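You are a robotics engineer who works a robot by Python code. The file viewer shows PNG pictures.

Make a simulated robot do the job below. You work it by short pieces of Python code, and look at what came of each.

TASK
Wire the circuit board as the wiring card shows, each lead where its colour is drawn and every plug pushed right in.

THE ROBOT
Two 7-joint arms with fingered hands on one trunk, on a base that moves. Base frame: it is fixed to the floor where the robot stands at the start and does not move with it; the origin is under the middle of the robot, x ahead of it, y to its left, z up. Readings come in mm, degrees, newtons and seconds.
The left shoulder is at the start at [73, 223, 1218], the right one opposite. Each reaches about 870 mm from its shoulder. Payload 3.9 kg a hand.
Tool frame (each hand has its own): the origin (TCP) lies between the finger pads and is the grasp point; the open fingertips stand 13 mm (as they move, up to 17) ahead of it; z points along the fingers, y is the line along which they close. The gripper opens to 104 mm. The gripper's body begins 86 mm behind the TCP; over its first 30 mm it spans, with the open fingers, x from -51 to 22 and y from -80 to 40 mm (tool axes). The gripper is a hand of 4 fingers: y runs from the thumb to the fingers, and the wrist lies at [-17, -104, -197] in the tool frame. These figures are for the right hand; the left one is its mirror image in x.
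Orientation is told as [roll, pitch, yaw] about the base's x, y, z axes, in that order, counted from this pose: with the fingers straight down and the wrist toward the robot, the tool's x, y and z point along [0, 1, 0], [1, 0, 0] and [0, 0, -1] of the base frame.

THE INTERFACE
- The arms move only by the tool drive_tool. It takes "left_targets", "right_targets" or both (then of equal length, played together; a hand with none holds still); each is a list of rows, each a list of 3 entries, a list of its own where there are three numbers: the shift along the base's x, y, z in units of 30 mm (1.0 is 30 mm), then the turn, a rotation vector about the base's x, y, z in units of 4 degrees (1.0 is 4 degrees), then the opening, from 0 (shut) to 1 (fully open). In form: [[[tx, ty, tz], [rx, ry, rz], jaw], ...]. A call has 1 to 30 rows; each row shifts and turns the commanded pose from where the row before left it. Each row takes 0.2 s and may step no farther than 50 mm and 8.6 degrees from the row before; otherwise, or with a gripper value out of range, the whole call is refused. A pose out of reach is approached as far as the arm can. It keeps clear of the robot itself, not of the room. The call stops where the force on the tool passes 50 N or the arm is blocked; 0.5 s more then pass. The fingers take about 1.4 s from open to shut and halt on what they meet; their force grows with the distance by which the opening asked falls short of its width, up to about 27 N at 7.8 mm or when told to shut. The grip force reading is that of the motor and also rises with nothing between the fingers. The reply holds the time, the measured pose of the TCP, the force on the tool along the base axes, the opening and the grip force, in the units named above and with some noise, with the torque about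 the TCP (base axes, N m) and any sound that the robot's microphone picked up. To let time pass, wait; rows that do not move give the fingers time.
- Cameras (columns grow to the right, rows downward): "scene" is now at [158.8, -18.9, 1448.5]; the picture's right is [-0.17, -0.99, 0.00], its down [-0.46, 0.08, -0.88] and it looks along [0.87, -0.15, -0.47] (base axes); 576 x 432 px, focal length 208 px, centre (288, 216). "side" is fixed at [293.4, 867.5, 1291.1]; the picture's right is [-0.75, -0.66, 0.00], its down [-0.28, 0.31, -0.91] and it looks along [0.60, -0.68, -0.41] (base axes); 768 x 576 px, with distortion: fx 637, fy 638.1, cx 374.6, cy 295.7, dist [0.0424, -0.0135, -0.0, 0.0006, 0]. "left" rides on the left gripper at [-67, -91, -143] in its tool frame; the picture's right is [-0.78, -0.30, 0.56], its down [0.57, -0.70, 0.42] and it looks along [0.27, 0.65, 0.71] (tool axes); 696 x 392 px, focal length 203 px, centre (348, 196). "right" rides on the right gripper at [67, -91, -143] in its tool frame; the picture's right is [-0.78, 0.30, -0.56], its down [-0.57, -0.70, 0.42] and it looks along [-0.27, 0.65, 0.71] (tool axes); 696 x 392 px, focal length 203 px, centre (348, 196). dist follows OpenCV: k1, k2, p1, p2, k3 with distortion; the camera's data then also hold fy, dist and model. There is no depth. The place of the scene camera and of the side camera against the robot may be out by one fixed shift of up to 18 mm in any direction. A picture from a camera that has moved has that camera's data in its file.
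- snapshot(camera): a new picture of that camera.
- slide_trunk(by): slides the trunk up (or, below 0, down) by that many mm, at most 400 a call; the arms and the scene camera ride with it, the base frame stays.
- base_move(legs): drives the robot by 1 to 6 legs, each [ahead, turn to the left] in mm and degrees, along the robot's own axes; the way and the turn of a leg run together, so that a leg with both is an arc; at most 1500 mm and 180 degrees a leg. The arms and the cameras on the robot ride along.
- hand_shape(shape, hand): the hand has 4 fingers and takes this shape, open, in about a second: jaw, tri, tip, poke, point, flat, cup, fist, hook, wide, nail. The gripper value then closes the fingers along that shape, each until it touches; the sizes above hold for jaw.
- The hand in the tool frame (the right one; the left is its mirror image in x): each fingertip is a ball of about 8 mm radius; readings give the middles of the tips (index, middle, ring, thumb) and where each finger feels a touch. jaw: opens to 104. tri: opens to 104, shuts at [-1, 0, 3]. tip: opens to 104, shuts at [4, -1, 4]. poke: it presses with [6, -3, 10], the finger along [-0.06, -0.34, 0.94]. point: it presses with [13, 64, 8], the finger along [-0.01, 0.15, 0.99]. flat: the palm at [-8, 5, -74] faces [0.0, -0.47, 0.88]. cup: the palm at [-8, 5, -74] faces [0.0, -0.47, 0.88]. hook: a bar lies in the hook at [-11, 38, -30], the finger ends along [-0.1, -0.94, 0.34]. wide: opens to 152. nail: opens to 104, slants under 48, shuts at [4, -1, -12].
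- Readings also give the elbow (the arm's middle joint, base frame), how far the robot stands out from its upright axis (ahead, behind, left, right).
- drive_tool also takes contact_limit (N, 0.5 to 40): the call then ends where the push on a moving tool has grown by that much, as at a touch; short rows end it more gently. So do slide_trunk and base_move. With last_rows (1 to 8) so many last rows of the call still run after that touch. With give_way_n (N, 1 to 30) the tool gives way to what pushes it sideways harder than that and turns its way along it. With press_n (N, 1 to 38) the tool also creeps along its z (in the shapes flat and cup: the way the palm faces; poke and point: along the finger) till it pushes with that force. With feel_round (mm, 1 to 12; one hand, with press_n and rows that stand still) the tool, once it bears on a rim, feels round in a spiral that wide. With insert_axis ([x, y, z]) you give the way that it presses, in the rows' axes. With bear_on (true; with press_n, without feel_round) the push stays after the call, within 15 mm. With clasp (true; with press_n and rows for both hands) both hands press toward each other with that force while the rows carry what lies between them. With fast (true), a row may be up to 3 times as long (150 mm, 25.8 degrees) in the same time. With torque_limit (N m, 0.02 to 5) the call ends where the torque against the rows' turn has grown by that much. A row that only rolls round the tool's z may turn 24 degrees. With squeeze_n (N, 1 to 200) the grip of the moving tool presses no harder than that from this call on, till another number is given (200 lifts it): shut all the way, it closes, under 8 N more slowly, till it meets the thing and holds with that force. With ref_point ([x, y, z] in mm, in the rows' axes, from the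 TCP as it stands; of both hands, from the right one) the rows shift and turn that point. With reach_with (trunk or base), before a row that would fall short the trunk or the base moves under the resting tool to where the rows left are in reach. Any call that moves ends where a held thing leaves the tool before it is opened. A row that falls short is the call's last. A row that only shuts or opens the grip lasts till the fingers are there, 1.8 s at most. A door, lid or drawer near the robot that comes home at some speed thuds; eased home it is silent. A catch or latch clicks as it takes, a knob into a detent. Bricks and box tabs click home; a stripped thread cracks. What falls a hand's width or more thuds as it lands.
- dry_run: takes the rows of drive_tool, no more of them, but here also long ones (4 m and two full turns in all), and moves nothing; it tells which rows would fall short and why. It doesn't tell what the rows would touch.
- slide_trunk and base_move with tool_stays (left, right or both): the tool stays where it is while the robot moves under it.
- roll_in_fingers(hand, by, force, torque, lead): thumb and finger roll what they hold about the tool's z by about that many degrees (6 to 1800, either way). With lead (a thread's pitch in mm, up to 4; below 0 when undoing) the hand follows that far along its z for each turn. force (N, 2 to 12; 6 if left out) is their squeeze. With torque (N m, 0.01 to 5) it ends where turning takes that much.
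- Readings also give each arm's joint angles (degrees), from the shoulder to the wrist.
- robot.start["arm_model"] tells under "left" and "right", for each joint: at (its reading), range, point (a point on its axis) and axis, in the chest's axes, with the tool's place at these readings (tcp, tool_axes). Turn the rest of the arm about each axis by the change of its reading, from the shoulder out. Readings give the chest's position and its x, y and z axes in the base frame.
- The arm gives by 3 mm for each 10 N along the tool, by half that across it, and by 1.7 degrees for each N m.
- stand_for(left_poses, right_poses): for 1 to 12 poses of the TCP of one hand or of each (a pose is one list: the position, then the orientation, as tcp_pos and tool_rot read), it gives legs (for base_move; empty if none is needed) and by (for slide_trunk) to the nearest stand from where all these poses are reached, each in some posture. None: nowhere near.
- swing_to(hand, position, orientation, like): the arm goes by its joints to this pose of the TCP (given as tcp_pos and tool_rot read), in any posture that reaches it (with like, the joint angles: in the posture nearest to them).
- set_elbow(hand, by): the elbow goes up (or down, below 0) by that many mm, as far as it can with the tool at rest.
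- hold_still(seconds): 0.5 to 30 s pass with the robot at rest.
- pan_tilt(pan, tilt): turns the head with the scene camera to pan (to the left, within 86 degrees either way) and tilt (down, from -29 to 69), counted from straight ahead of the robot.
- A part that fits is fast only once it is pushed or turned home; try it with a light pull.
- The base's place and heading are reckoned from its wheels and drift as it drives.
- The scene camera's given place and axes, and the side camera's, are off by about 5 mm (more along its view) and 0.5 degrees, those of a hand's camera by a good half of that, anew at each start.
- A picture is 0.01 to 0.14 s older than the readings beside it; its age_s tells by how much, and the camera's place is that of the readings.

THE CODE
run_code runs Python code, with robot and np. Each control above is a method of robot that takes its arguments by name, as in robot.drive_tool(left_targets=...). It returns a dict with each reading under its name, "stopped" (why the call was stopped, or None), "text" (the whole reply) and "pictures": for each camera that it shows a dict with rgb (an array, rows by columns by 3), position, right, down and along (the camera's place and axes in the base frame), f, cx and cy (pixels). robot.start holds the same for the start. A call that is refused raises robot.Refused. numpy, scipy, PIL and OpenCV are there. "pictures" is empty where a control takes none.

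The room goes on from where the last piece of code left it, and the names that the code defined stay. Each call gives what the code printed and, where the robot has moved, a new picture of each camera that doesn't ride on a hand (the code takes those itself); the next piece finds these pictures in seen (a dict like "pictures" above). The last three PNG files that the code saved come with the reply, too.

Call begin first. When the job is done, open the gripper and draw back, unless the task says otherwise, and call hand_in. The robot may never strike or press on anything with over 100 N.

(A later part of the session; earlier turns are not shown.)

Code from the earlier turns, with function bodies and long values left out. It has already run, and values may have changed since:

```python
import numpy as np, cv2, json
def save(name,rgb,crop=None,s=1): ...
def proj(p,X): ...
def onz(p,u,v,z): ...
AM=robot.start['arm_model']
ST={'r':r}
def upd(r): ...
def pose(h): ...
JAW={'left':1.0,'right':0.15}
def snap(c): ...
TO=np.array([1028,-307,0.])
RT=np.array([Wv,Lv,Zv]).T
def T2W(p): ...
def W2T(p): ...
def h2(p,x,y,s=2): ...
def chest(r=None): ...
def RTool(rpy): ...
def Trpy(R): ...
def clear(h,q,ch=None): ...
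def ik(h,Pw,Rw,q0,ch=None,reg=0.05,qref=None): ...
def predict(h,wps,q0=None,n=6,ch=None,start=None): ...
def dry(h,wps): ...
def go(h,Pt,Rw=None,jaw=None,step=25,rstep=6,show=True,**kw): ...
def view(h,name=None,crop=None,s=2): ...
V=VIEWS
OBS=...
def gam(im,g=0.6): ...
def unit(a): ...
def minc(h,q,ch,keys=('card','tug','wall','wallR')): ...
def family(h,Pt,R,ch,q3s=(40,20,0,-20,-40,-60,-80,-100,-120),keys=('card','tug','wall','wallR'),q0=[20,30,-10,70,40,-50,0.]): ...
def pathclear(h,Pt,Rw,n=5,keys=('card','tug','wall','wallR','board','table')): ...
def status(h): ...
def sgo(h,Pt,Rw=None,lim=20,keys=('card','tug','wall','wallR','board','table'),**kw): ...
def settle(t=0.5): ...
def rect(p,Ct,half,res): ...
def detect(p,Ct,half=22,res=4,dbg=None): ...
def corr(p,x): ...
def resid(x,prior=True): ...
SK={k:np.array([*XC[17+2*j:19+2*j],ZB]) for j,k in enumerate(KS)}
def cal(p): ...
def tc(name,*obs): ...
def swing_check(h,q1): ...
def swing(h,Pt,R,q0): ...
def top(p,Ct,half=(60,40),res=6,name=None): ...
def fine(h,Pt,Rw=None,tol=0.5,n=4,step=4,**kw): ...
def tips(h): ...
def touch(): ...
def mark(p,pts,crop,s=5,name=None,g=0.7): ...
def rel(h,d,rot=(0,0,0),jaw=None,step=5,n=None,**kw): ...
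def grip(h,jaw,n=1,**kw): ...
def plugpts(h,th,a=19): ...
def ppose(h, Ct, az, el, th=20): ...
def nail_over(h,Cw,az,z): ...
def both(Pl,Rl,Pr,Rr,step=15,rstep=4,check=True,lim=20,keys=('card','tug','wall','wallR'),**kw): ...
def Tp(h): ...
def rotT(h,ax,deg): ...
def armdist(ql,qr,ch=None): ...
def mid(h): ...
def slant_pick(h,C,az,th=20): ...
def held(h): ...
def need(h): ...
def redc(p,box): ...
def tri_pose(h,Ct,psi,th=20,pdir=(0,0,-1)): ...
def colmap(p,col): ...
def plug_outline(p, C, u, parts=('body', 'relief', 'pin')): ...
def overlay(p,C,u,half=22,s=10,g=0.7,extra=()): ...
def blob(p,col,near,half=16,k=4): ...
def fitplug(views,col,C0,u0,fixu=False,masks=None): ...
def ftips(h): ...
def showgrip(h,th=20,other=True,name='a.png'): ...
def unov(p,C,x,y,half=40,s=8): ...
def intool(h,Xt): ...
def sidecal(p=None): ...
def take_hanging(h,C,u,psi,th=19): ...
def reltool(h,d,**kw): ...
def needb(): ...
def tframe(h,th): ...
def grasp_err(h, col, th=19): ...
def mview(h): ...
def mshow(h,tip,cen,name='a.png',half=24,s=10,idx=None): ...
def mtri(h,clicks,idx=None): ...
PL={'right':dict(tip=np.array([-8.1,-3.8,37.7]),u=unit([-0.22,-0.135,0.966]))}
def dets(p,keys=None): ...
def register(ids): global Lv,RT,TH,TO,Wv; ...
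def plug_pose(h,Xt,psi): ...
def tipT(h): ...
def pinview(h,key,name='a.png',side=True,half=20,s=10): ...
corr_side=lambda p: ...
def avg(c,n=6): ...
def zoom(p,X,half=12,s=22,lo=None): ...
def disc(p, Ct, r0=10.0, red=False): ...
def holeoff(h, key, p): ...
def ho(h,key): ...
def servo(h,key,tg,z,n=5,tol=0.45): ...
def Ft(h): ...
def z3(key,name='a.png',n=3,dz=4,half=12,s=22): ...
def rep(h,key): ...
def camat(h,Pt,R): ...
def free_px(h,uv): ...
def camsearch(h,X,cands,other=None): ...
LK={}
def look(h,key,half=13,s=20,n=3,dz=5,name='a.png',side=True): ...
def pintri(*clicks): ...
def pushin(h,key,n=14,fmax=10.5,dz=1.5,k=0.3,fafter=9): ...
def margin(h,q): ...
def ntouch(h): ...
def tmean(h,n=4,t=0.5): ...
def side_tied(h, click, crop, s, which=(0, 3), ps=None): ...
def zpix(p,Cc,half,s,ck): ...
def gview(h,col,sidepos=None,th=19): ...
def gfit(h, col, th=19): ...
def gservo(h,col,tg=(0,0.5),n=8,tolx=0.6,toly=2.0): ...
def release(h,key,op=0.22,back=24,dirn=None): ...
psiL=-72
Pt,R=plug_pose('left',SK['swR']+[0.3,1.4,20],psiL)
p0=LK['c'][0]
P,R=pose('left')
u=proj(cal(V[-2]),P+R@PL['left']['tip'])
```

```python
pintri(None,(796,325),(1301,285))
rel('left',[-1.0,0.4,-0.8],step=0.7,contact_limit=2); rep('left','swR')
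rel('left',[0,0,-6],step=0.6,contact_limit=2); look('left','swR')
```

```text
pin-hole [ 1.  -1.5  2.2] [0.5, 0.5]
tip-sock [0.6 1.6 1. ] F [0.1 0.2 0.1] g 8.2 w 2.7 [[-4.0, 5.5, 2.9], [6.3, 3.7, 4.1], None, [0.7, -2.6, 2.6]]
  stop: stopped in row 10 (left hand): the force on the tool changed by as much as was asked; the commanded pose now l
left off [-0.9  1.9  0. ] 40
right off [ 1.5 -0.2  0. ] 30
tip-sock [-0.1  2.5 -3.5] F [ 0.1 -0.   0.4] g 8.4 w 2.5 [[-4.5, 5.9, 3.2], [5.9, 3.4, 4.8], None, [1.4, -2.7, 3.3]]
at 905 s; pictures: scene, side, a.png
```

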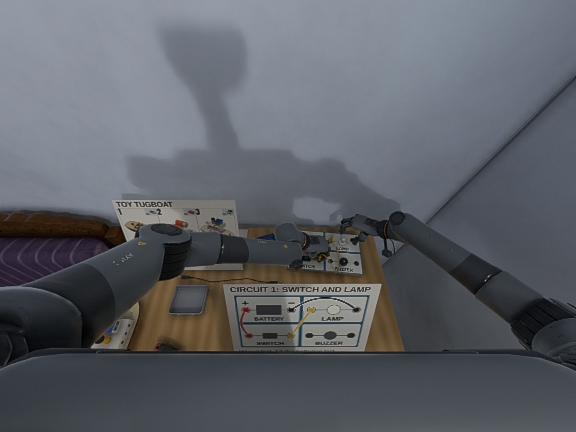

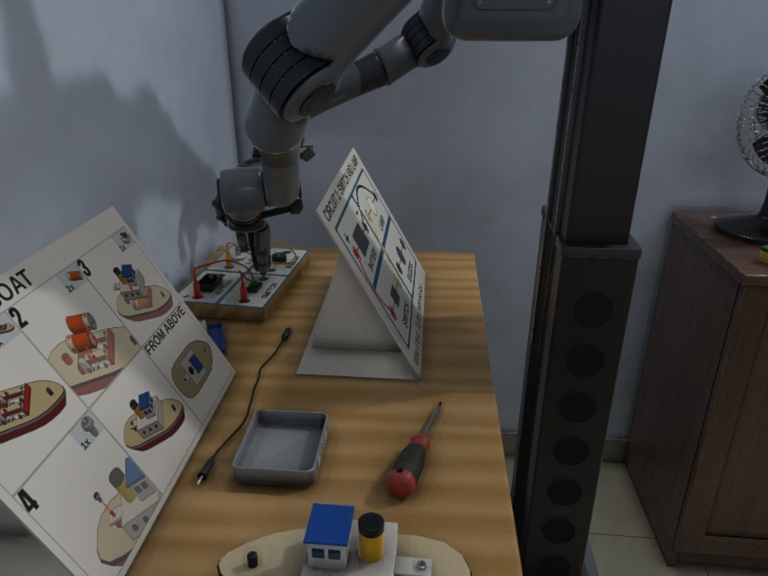

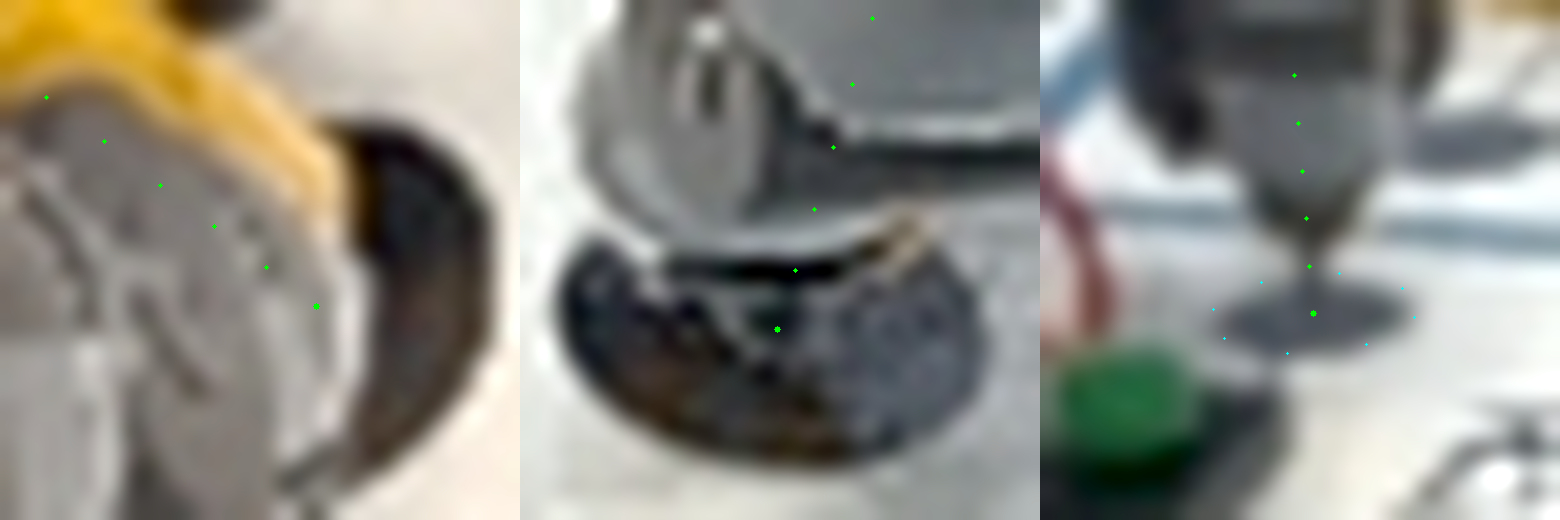

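```python
s=pushin('left','swR',fmax=11.5); print(s); status('left')
A=z3('swR',half=16,s=16)
```

```text
tip-sock [-0.2  2.1 -3.8] F [-0.3 -0.2  2.6] g 11.5 w 1.7 [[-4.4, 5.4, 4.4], [5.5, 4.5, 4.6], None, [1.0, -2.5, 3.7]]
tip-sock [-0.1  2.1 -5.2] F [-0.1 -0.3  2.5] g 12.2 w 1.4 [[-3.2, 6.3, 3.6], [5.8, 3.6, 5.3], None, [1.7, -3.2, 2.9]]
tip-sock [-0.2  2.4 -7.4] F [0.5 0.5 2.2] g 12.0 w 1.7 [[-4.7, 6.3, 2.7], [6.0, 4.3, 5.9], None, [0.4, -2.6, 2.8]]
tip-sock [-0.3  2.1 -8.4] F [0.5 0.2 3.8] g 11.7 w 1.7 [[-3.7, 6.2, 3.0], [5.3, 4.3, 4.7], None, [-0.6, -3.0, 3.2]]
tip-sock [ 2.2  2.4 -9.2] F [-0.3 -0.3  5.4] g 11.7 w 1.8 [[-3.9, 5.8, 4.1], [6.3, 4.5, 4.1], None, [-0.3, -2.2, 3.0]]
tip-sock [ 2.4  2.2 -9.6] F [-0.6 -0.2  6.1] g 11.7 w 1.8 [[-3.4, 5.5, 2.9], [6.4, 3.7, 4.5], None, [-0.2, -2.9, 3.2]]
tip-sock [  1.    2.2 -11.1] F [-0.1  0.7  6.3] g 12.2 w 1.7 [[-3.4, 5.3, 2.4], [5.9, 4.0, 5.0], None, [1.0, -2.5, 3.2]]
  >> heard: snap
tip-sock [  1.    2.8 -13.1] F [0.8 0.3 6. ] g 11.7 w 1.4 [[-4.1, 6.5, 2.9], [6.5, 4.2, 6.0], None, [0.8, -2.5, 2.7]]
SNAP
tip-sock [  0.9   1.8 -13.8] F [-0.2 -0.5  6.2] g 11.5 w 1.4 [[-3.1, 6.5, 4.1], [6.3, 5.4, 3.7], None, [1.0, -3.5, 3.3]]
tip-sock [  1.1   1.8 -14.1] F [0.2 0.2 8.3] g 11.7 w 1.4 [[-4.4, 6.6, 3.9], [6.5, 5.6, 3.6], None, [0.2, -3.2, 2.9]]
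tip-sock [  2.2   1.6 -14.3] F [ 0.5  1.7 10.8] g 11.8 w 2.2 [[-3.8, 4.6, 2.6], [6.5, 3.6, 3.0], None, [-0.5, -4.4, 3.1]]
True
left T [417.5 259.  807.9] [ -3.7  -5.8 -72.3] clear (49, 'card', 'cam') q [ 49  13 -99  63  63 -10   0] F [ 0.5  1.7 10.8] w 2.2 g 11.8
at 917 s; pictures: scene, side, a.png
```

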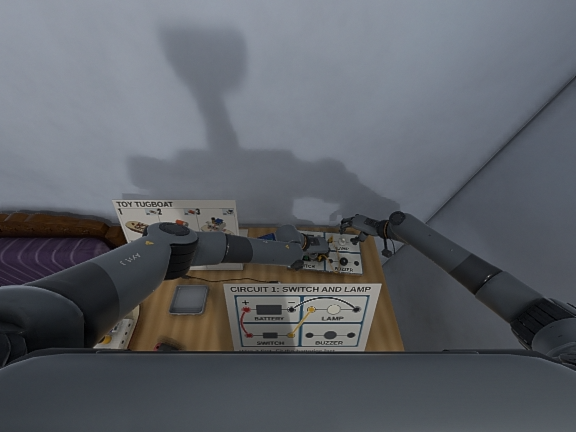

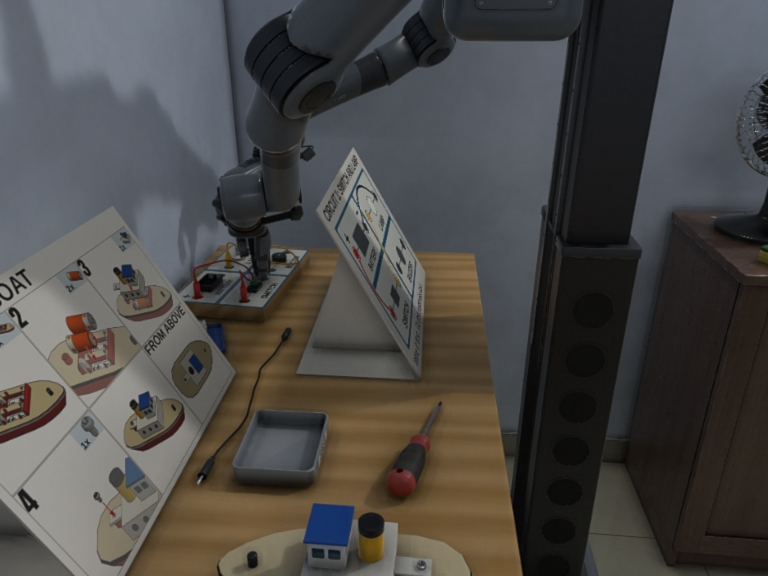

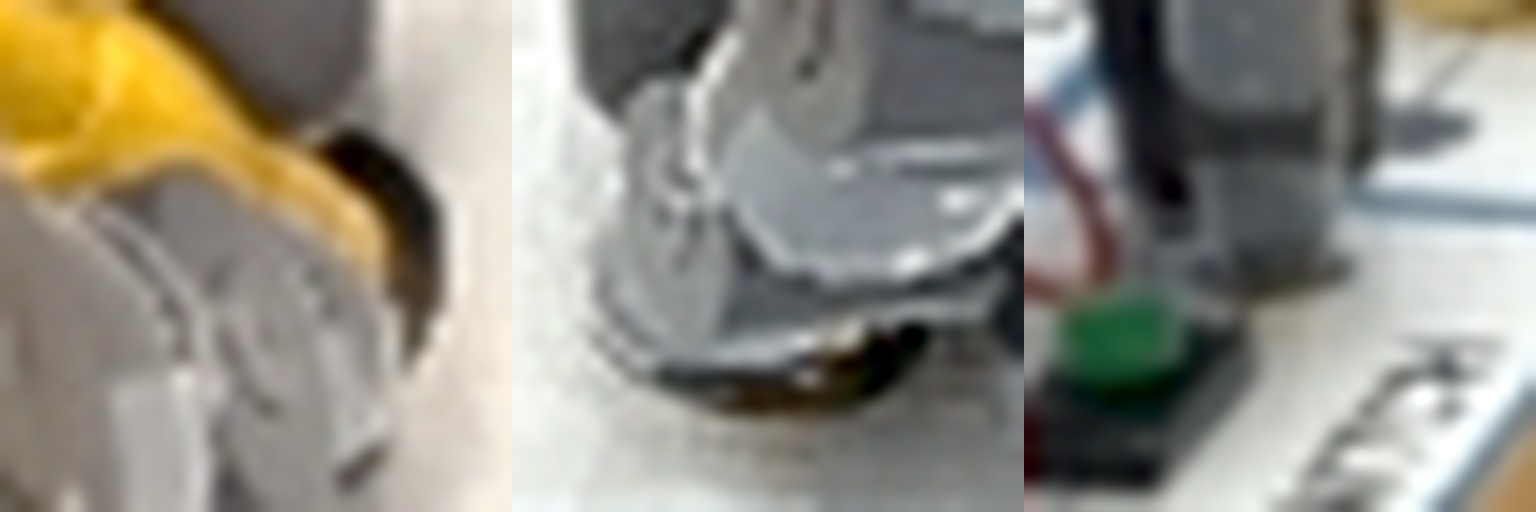

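```python
release('left','swR',op=0.19,back=14)
rel('left',[5,50,60],step=8,contact_limit=3); status('left')
A=z3('swR',half=42,s=6,dz=20,name='b.png')
save('a.png',np.vstack([gam(A[0]['rgb'],0.75),gam(A[1]['rgb'],0.75)]),s=1.5)
```

```text
tip-sock [  1.2   1.7 -13.5] F [ 0.5 -1.1 -1.1] g 7.9 w 1.0 [[-3.9, 6.3, 3.8], [5.4, 4.1, 4.3], None, [1.1, -3.0, 3.0]]
tip-sock [  1.2   2.2 -13.1] F [-0.1  0.1 -0.4] g 0.1 w 21.6 None
left T [432.9 266.  861.1] [ -3.9  -5.4 -72.1] clear (72, 'card', 'cam') q [ 52  20 -94  75  58 -17   4] F [ 0.1 -0.6 -0.7] w 34.3 g 0.0
left T [437.4 313.9 921.9] [ -3.9  -5.4 -72.1] clear (68, 'wall', 'housing') q [ 54  35 -91  93  58 -21   7] F [ 0.3 -0.4  0.5] w 34.3 g 0.0
at 935 s; pictures: scene, side, b.png, a.png
```

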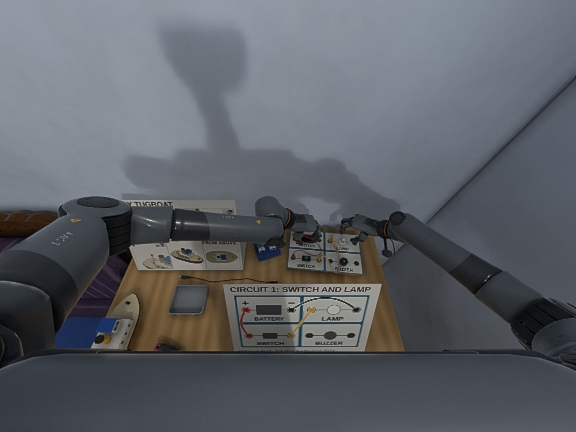

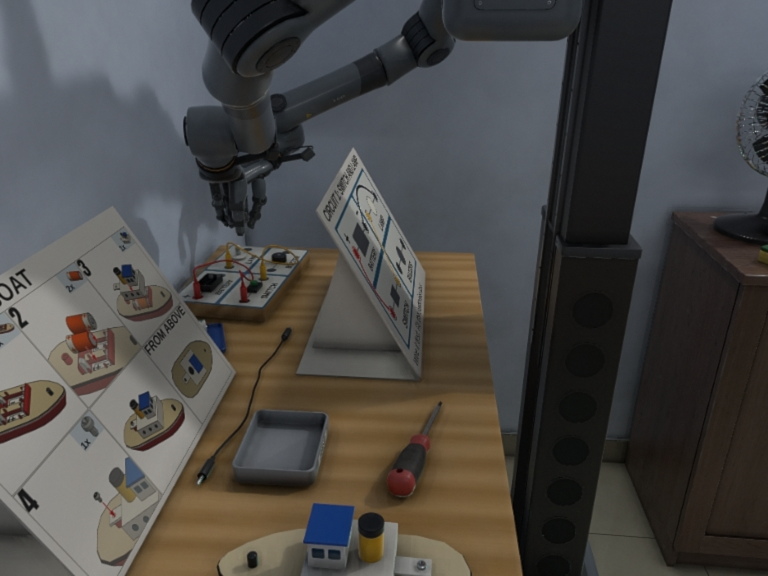

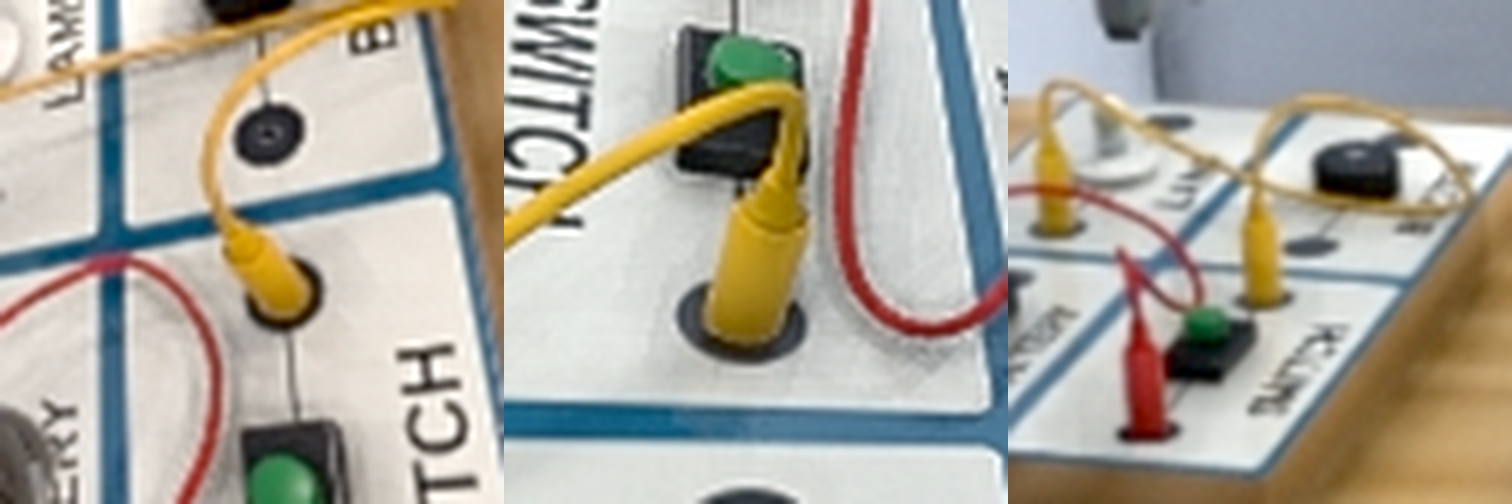

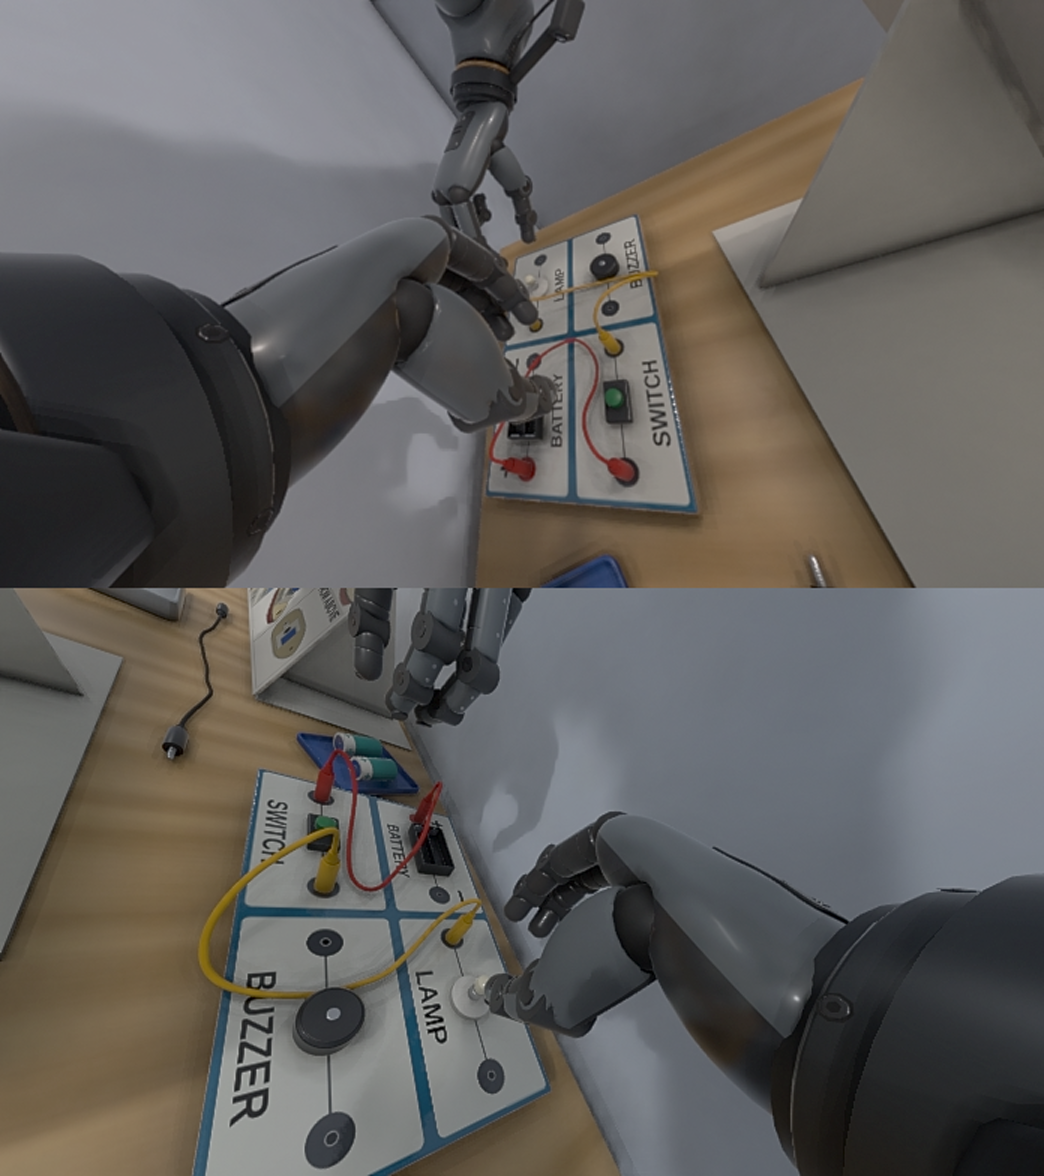

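```python
sgo('right',[450,170,960],RTool([10,-5,50]),step=12)
sgo('left',[420,450,1080],RTool([-4,-5,-55]),step=15)
wp=[([380,680,1110],RTool([0,-5,-30])),([300,800,1050],RTool([0,0,0])),([290,830,900],RTool([0,0,10]))]
predict('left',wp); dry('left',wp)
for psi in (0,12,25):
    f=family('left',[335,790,756],RTool([0,0,psi]),chest(),q3s=(20,0,-20,-40,-60,-80),q0=[10,30,-10,80,20,-50,0]); print(psi,[(q.round(0).astype(int).tolist(),c) for q,c in f])
```

```text
right T [451.2 171.6 960.2] [ 9.9 -4.7 49.9] clear (96, 'wall', 'ring') q [ 17  66 -44 107  86 -36 -24] F [-0.4 -0.5 -0.6] w 32.3 g 0.0
left T [ 421.3  450.9 1080.1] [ -4.1  -5.3 -55.1] clear (120, 'wall', 'housing') q [ 49  72 -76 130  49 -32  28] F [-0.2  0.8  0.4] w 34.3 g 0.0
-> [380, 680, 1110] err 0.3 q [ 39. 116. -84. 137.  10.  -6.  71.] {}
-> [300, 800, 1050] err 0.3 q [  76.  127. -139.  129.  -28.  -11.  111.] {}
-> [290, 830, 900] err 0.2 q [  64.   89. -145.  102.  -56.  -34.  171.] {}
every row is in reach
0 [([-14, 1, 20, 83, 31, -39, -41], (13, 'tug', 'index')), ([-19, 17, 0, 82, 31, -28, -17], (13, 'tug', 'index')), ([-19, 35, -20, 80, 17, -16, 19], (13, 'tug', 'index')), ([2, 61, -60, 66, -88, -8, 164], (13, 'tug', 'index')), ([14, 64, -80, 67, -79, -15, 168], (13, 'tug', 'index'))]
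12 [([-15, -4, 20, 83, 17, -33, -23], (12, 'tug', 'index')), ([-20, 13, 0, 81, 11, -26, 7], (12, 'tug', 'index')), ([-20, 32, -20, 77, -8, -18, 50], (12, 'tug', 'index')), ([-13, 48, -40, 73, -34, -16, 99], (12, 'tug', 'index')), ([-2, 58, -60, 72, -46, -19, 129], (12, 'tug', 'index')), ([11, 63, -80, 72, -48, -23, 146], (12, 'tug', 'index'))]
25 [([-14, -7, 20, 81, -2, -29, 1], (12, 'tug', 'index')), ([-20, 10, 0, 79, -11, -26, 34], (12, 'tug', 'index')), ([-19, 29, -20, 77, -22, -25, 71], (12, 'tug', 'index')), ([-13, 46, -40, 76, -28, -28, 101], (12, 'tug', 'index')), ([-3, 56, -60, 76, -30, -31, 123], (12, 'tug', 'index')), ([10, 62, -80, 77, -30, -34, 138], (12, 'tug', 'index'))]
at 941 s; pictures: scene, side
```

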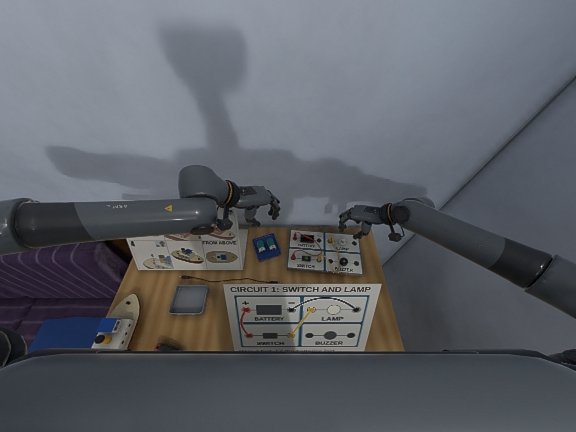

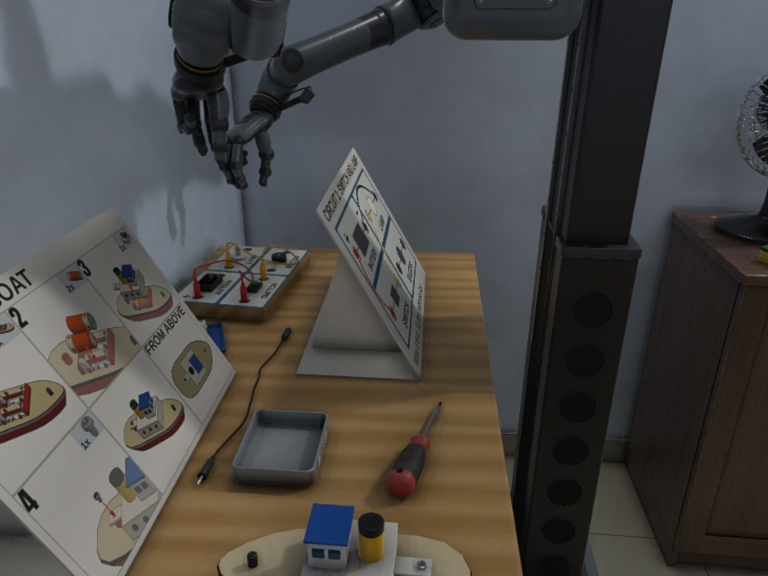

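```python
sgo('left',[400,520,1090],RTool([-4,-5,-45]),step=15)
r=upd(robot.set_elbow(hand='left',by=-200)); status('left'); print(W2T(r['left_elbow']))
wp=[([370,680,1090],RTool([0,0,-25])),([310,790,1020],RTool([0,0,0])),([310,820,900],RTool([0,0,10])),([335,790,760],RTool([0,0,12]))]
predict('left',wp); dry('left',wp)
```

```text
left T [ 398.   520.1 1087.9] [ -3.9  -5.1 -45.3] clear (127, 'tug', 'ring') q [ 39  86 -71 138  40 -28  39] F [-0.2  0.7 -0.4] w 34.3 g 0.1
left T [ 398.2  520.6 1088.1] [ -3.9  -5.1 -45.3] clear (127, 'tug', 'ring') q [ -2  47 -22 137  47 -64   2] F [0.6 0.  0.9] w 34.4 g 0.1
[  47.6  811.6 1198.3]
-> [370, 680, 1090] err 0.0 q [-25.  51.   3. 141.  47. -65.   5.] {}
-> [310, 790, 1020] err 0.0 q [-42.  37.  10. 134.  34. -54.   9.] {}
-> [310, 820, 900] err 0.0 q [-35.  27.   3. 113.  21. -42.  10.] {}
-> [335, 790, 760] err 0.0 q [-21.  14.  -1.  83.  10. -26.   9.] {'tug': (14, 'index'), 'table': (11, 'thumb')}
every row is in reach
at 944 s; pictures: scene, side
```

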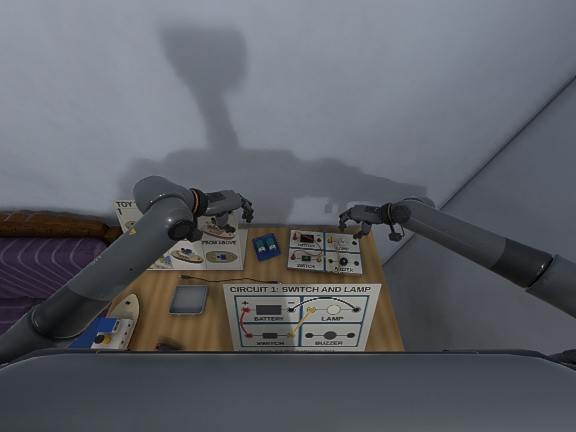

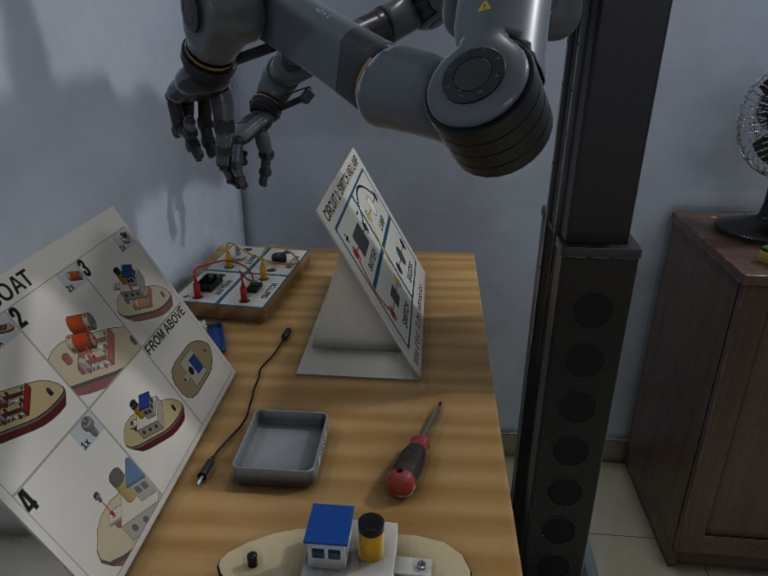

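```python
sgo('left',*wp[0],step=15); sgo('left',*wp[1],step=15)
r=upd(robot.hand_shape(shape='nail',hand='left')); JAW['left']=1.0; grip('left',0.2)
sgo('left',[315,830,850],RTool([0,0,10]),step=12); settle()
p=view('left'); top(p,[330,790,766],half=(80,65),res=6,name='b.png'); save('a.png',gam(p['rgb'],0.75),s=1.5)
```

```text
left T [ 370.8  679.5 1093.3] [ -0.    0.3 -25. ] clear (151, 'tug', 'ring') q [-24  52   3 141  48 -65   6] F [-0.6  1.1 -0.4] w 34.4 g 0.0
left T [ 310.   790.2 1018.9] [ 0.2 -0.1  0. ] clear (163, 'tug', 'index') q [-42  38  10 134  33 -53  10] F [-0.5  0.5  0.1] w 34.4 g 0.0
left T [317.3 829.  848.8] [-0.1 -0.1  9.8] clear (71, 'tug', 'index') q [-30  26   0 102  21 -35   9] F [-0.7  0.2  0.2] w 21.3 g 0.0
view 215 left [240.5 747.9 991.8]
at 956 s; pictures: scene, side, b.png, a.png
```

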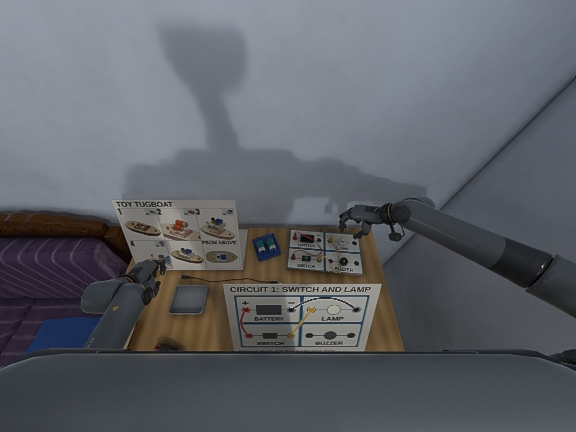

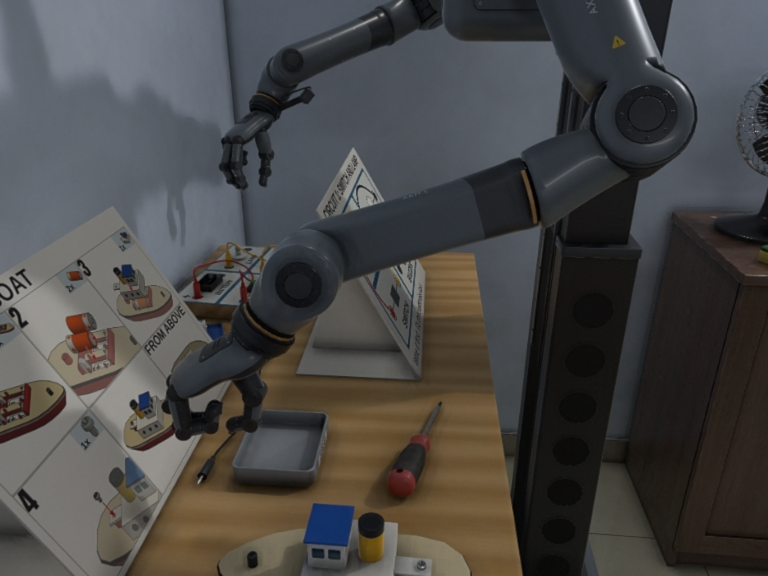

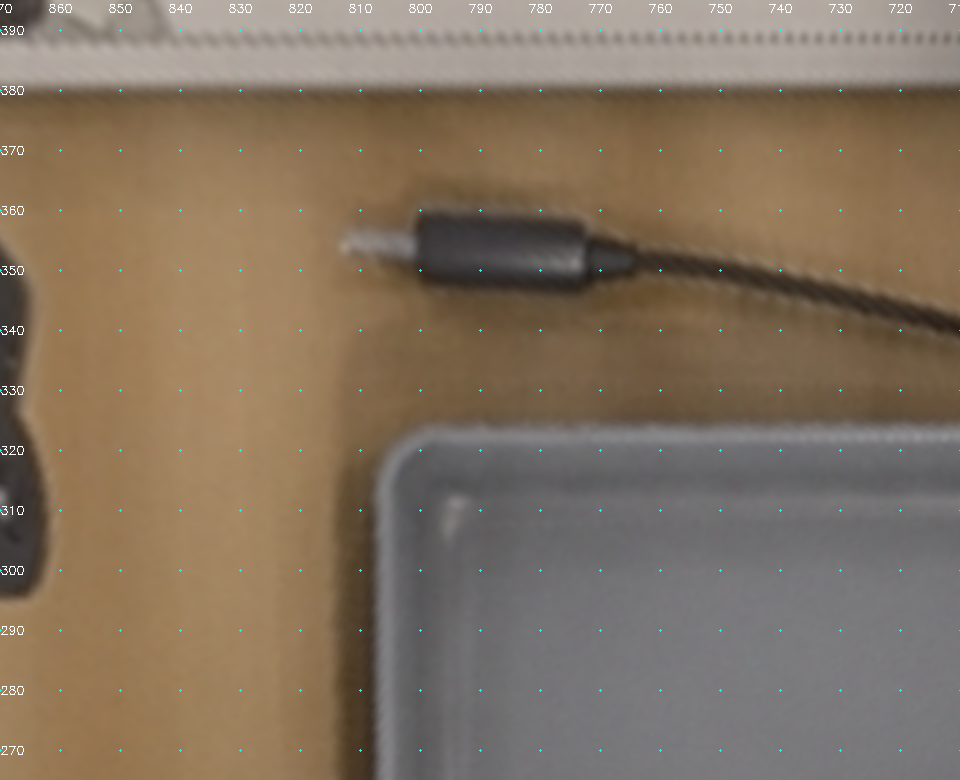

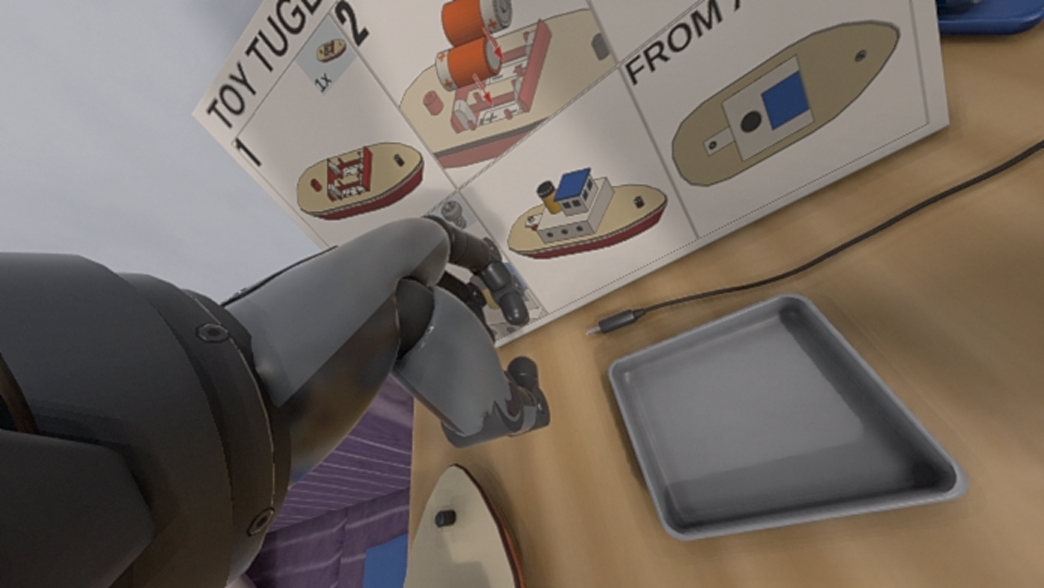

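```python
sgo('left',[310,790,1020],RTool([0,0,0]),step=15)
rng=np.random.default_rng(0)
def allsol(h,Pt,R,n=40,ch=None):
    rg=np.array(AM[h]['range']); out=[]
    for i in range(n):
        q0=rg[:,0]+(rg[:,1]-rg[:,0])*rng.uniform(0.15,0.85,7); q0[:4]=[rng.uniform(-20,60),rng.uniform(10,70),rng.uniform(-110,0),80]
        q,e=ik(h,T2W(Pt),R,q0,ch,reg=0.01)
        if e<0.5: out.append((minc(h,q,ch),round(margin(h,q)),q.round(0).astype(int).tolist()))
    out.sort(key=lambda o:-min(o[0][0],60)-min(o[1],25)); return out
for h,psi in (('left',192),('right',168)):
    print(h)
    for o in allsol(h,[330,436,756],RTool([0,0,psi]))[:8]: print(o,clear(h,np.array(o[2],float))['board'])
```

```text
left T [ 310.8  791.1 1019.5] [ 0.2 -0.1  0.3] clear (162, 'tug', 'index') q [-42  38  10 134  33 -53  10] F [-1.3 -0.1 -0.4] w 21.3 g 0.1
left
((-1, 'card', 'index'), 33, [40, 10, -78, 50, 85, -76, -127]) (12, 'ring')
((-1, 'card', 'index'), 33, [41, 10, -79, 50, 86, -75, -127]) (7, 'ring')
((-1, 'card', 'index'), 33, [39, 10, -76, 50, 83, -77, -127]) (14, 'ring')
((-1, 'card', 'index'), 31, [35, 8, -68, 49, 75, -80, -128]) (12, 'ring')
((-1, 'card', 'index'), 34, [46, 11, -90, 50, 98, -70, -127]) (15, 'ring')
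((-1, 'card', 'index'), 34, [46, 11, -90, 50, 98, -70, -127]) (15, 'ring')
((-1, 'card', 'index'), 34, [46, 11, -90, 50, 98, -71, -127]) (19, 'ring')
((-1, 'card', 'index'), 33, [49, 10, -96, 50, 105, -68, -128]) (17, 'ring')
right
at 959 s; pictures: scene, side
```

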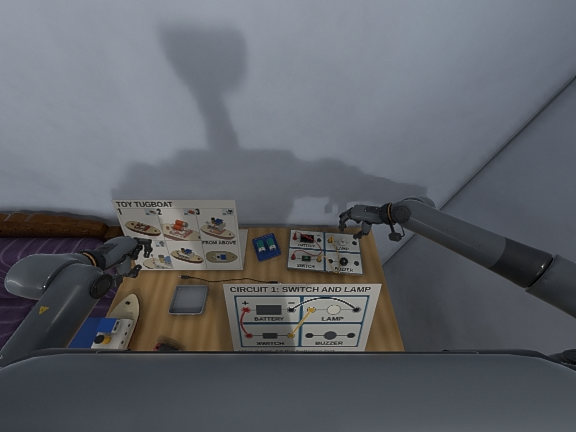

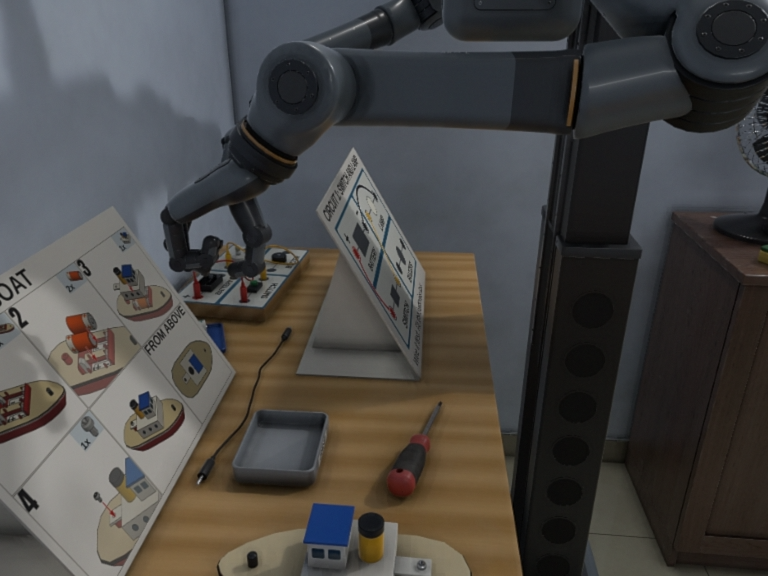

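```python
p=cal(V[181]); print('gussets',W2T(onz(*h2(p,760,498,1.5),762)),W2T(onz(*h2(p,800,311,1.5),762)),'base corners',W2T(onz(*h2(p,731,577,1.5),762)),W2T(onz(*h2(p,799,262,1.5),762)))
wp=[([370,640,1080],RTool([0,0,-35])),([380,520,1080],RTool([0,0,-70])),([370,470,1060],RTool([0,0,-115])),([360,450,1020],RTool([0,0,-168])),([360,436,850],RTool([0,0,-168])),([331,431,757],RTool([0,0,-168]))]
predict('left',wp); dry('left',wp)
```

```text
gussets [280.7 468.2 762. ] [280.1 218.6 762. ] base corners [290.3 554.3 762. ] [292.4 135.7 762. ]
-> [370, 640, 1080] err 0.0 q [-20.  53.  -3. 140.  49. -63.  -0.] {}
-> [380, 520, 1080] err 0.0 q [  5.  52. -23. 134.  64. -70. -20.] {}
-> [370, 470, 1060] err 0.0 q [ 24.  45. -35. 120.  84. -86. -58.] {}
-> [360, 450, 1020] err 0.0 q [  40.   33.  -52.  103.   89. -106.  -98.] {'card': (63, 'index'), 'wall': (45, 'housing')}
-> [360, 436, 850] err 0.0 q [  37.   20.  -64.   72.   77.  -91. -117.] {'card': (40, 'index'), 'tug': (36, 'housing'), 'wall': (46, 'housing')}
-> [331, 431, 757] err 0.0 q [  36.    8.  -69.   48.   75.  -80. -128.] {'card': (0, 'index'), 'cardbase': (20, 'index'), 'tug': (30, 'housing'), 'table': (8, 'thumb'), 'board': (9, 'ring'), 'wall': (60, 'housing')}
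every row is in reach
at 959 s; pictures: scene, side
```

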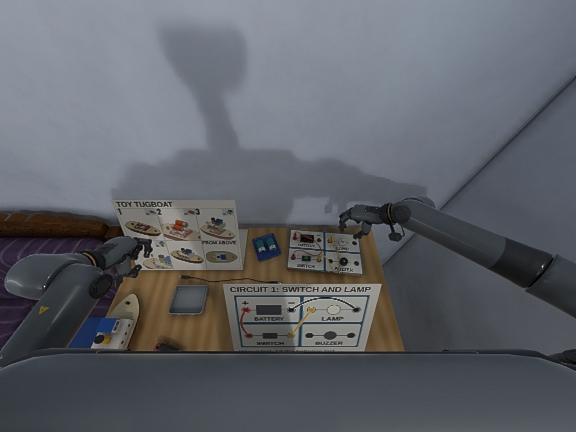

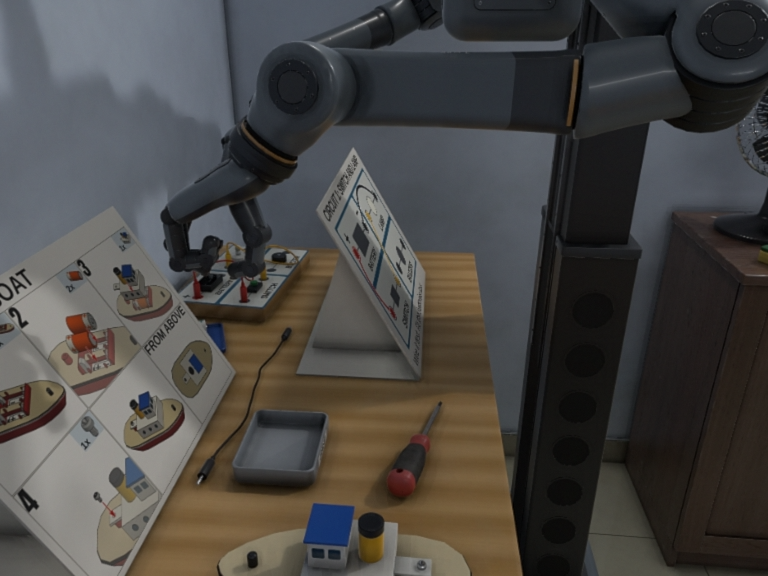

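```python
OBS['face']=([(98,757.),(247,1026),(253,1024),(104,757.)],132,556); OBS['gus1']=([(104,757.),(235,990),(284,757.)],465,471); OBS['gus2']=([(104,757.),(235,990),(284,757.)],215,222)
K2=('face','gus1','gus2','tug','wall','wallR')
for k in range(4): sgo('left',*wp[k],step=14,rstep=4)
sgo('left',[355,440,850],RTool([0,0,-172]),step=10,keys=K2+('board',)); settle(); print(clear('left',ST['r']['left_joint angles']))
p=view('left'); top(p,[330,436,766],half=(60,50),res=7,name='b.png'); save('a.png',gam(p['rgb'],0.75),s=1.5)
```

```text
left T [ 368.4  639.6 1080.1] [  0.    0.  -35.1] clear (144, 'card', 'thumb') q [-21  54  -3 141  49 -63   0] F [-0.9 -0.1  0.6] w 21.3 g 0.0
left T [ 381.4  521.2 1081.5] [  0.    0.1 -70.2] clear (129, 'card', 'thumb') q [  6  54 -24 134  65 -69 -20] F [ 0.2  0.3 -1. ] w 21.3 g 0.1
left T [ 369.8  469.2 1060.3] [  -0.3    0.  -114.9] clear (80, 'wall', 'housing') q [ 25  46 -37 120  85 -84 -57] F [-1.3 -0.4  0.1] w 21.3 g 0.0
left T [ 360.8  448.5 1018. ] [ 0.00e+00  1.00e-01 -1.68e+02] clear (46, 'wall', 'housing') q [  44   37  -57  103   93 -100  -99] F [-1.  -0.4  0.1] w 21.3 g 0.0
left T [352.8 441.2 849.7] [  -0.2   -0.3 -172.1] clear (34, 'card', 'index') q [  40   22  -69   74   81  -89 -118] F [-0.7 -0.7  0. ] w 21.3 g 0.0
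{'card': (34, 'index'), 'cardbase': (116, 'index'), 'tug': (39, 'housing'), 'table': (101, 'thumb'), 'board': (88, 'ring'), 'wall': (58, 'housing'), 'wallR': (627, 'wrist'), 'sideb': (828, 'upper'), 'fan': (720, 'upper'), 'leg': (438, 'ring'), 'face': (90, 'fore'), 'gus1': (51, 'index'), 'gus2': (190, 'ring')}
view 216 left [433.7 519.2 993.6]
at 975 s; pictures: scene, side, b.png, a.png
```

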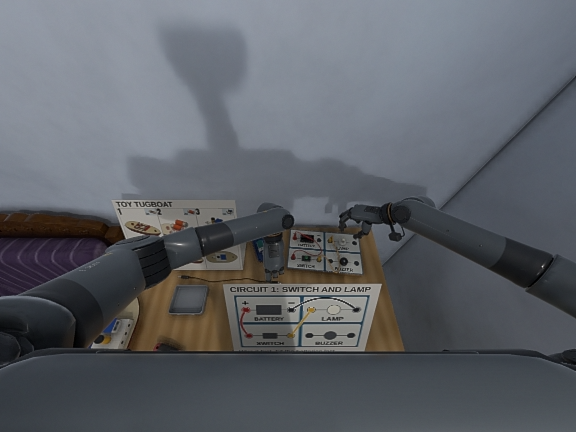

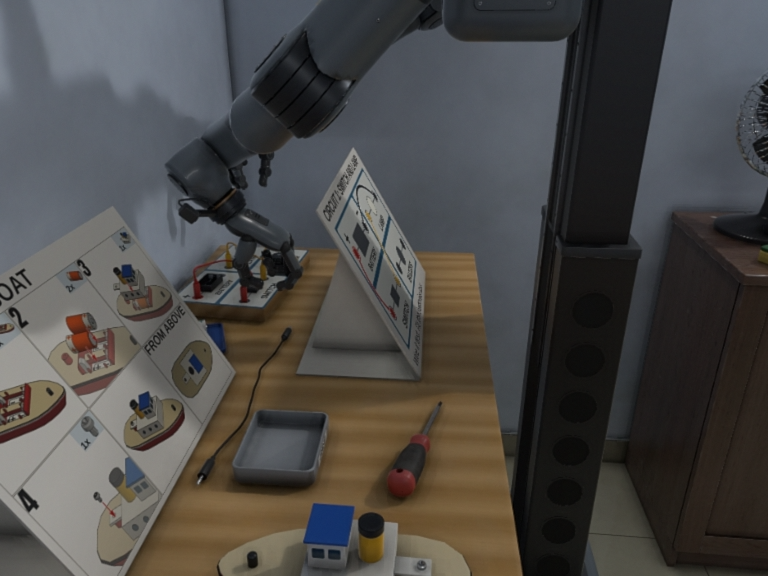

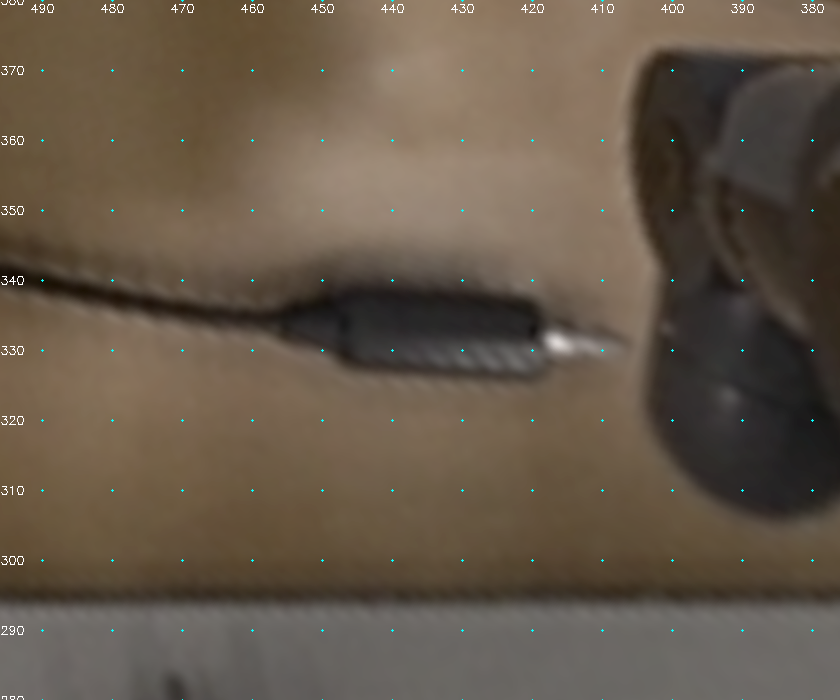

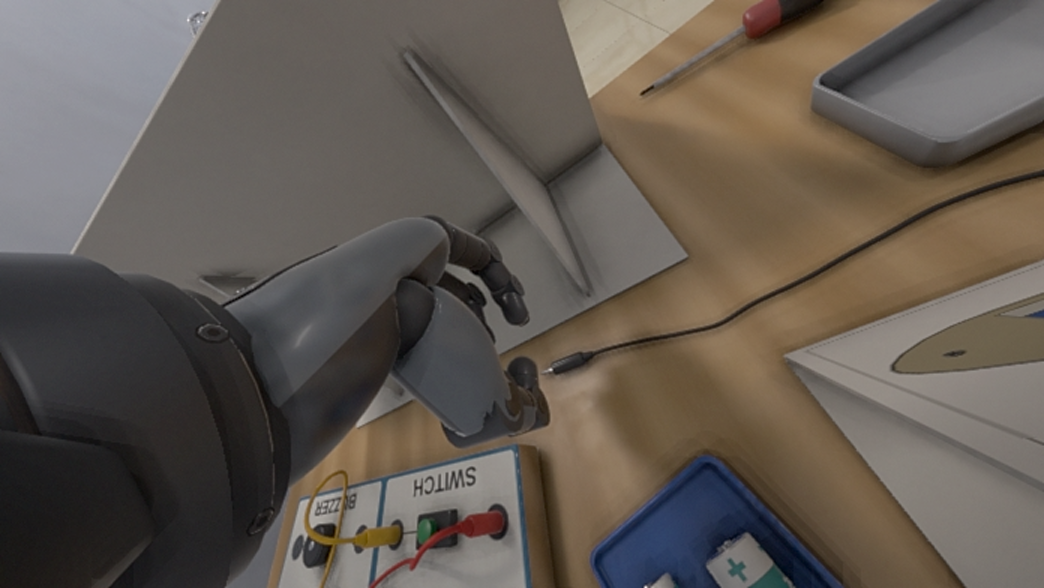

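```python
def nail_at(h,Cw,psi,z):
    R=RTool([0,0,psi]); f=np.array(ftips(h)); m_=(f[0]+f[3])/2
    return RT.T@(T2W([Cw[0],Cw[1],z])-R@m_-TO),R
Cb=[332.4,434.5]
Pt,R=nail_at('left',Cb,-171.3,800); sgo('left',Pt,R,step=7,keys=K2)
Pt,R=nail_at('left',Cb,-171.3,777); sgo('left',Pt,R,step=3,keys=K2,contact_limit=2); fine('left',Pt,R,tol=0.7,n=2,contact_limit=2); settle(); print(mid('left'),clear('left',ST['r']['left_joint angles']))
p=view('left'); top(p,[332,434,766],half=(40,30),res=8,name='b.png'); save('a.png',snap('side')['rgb'],(160,170,360,380),4)
```

```text
left T [333.6 430.2 787.3] [   0.4    0.  -171.5] clear (8, 'card', 'index') q [  38   13  -72   60   78  -83 -124] F [ 0.2 -0.1 -0.4] w 21.3 g 0.1
left T [331.4 427.6 763.1] [-1.000e-01  1.000e-01 -1.716e+02] clear (1, 'card', 'index') q [  38    8  -73   50   78  -80 -128] F [-0.6  0.2  0.2] w 21.3 g 0.0
[333.5  434.25 777.65] {'card': (4, 'index'), 'cardbase': (28, 'index'), 'tug': (38, 'housing'), 'table': (16, 'thumb'), 'board': (10, 'ring'), 'wall': (86, 'housing'), 'wallR': (615, 'wrist'), 'sideb': (814, 'index'), 'fan': (720, 'upper'), 'leg': (389, 'ring'), 'face': (41, 'fore'), 'gus1': (27, 'index'), 'gus2': (166, 'ring')}
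view 217 left [413.7 510.2 907. ]
at 981 s; pictures: scene, side, b.png, a.png
```

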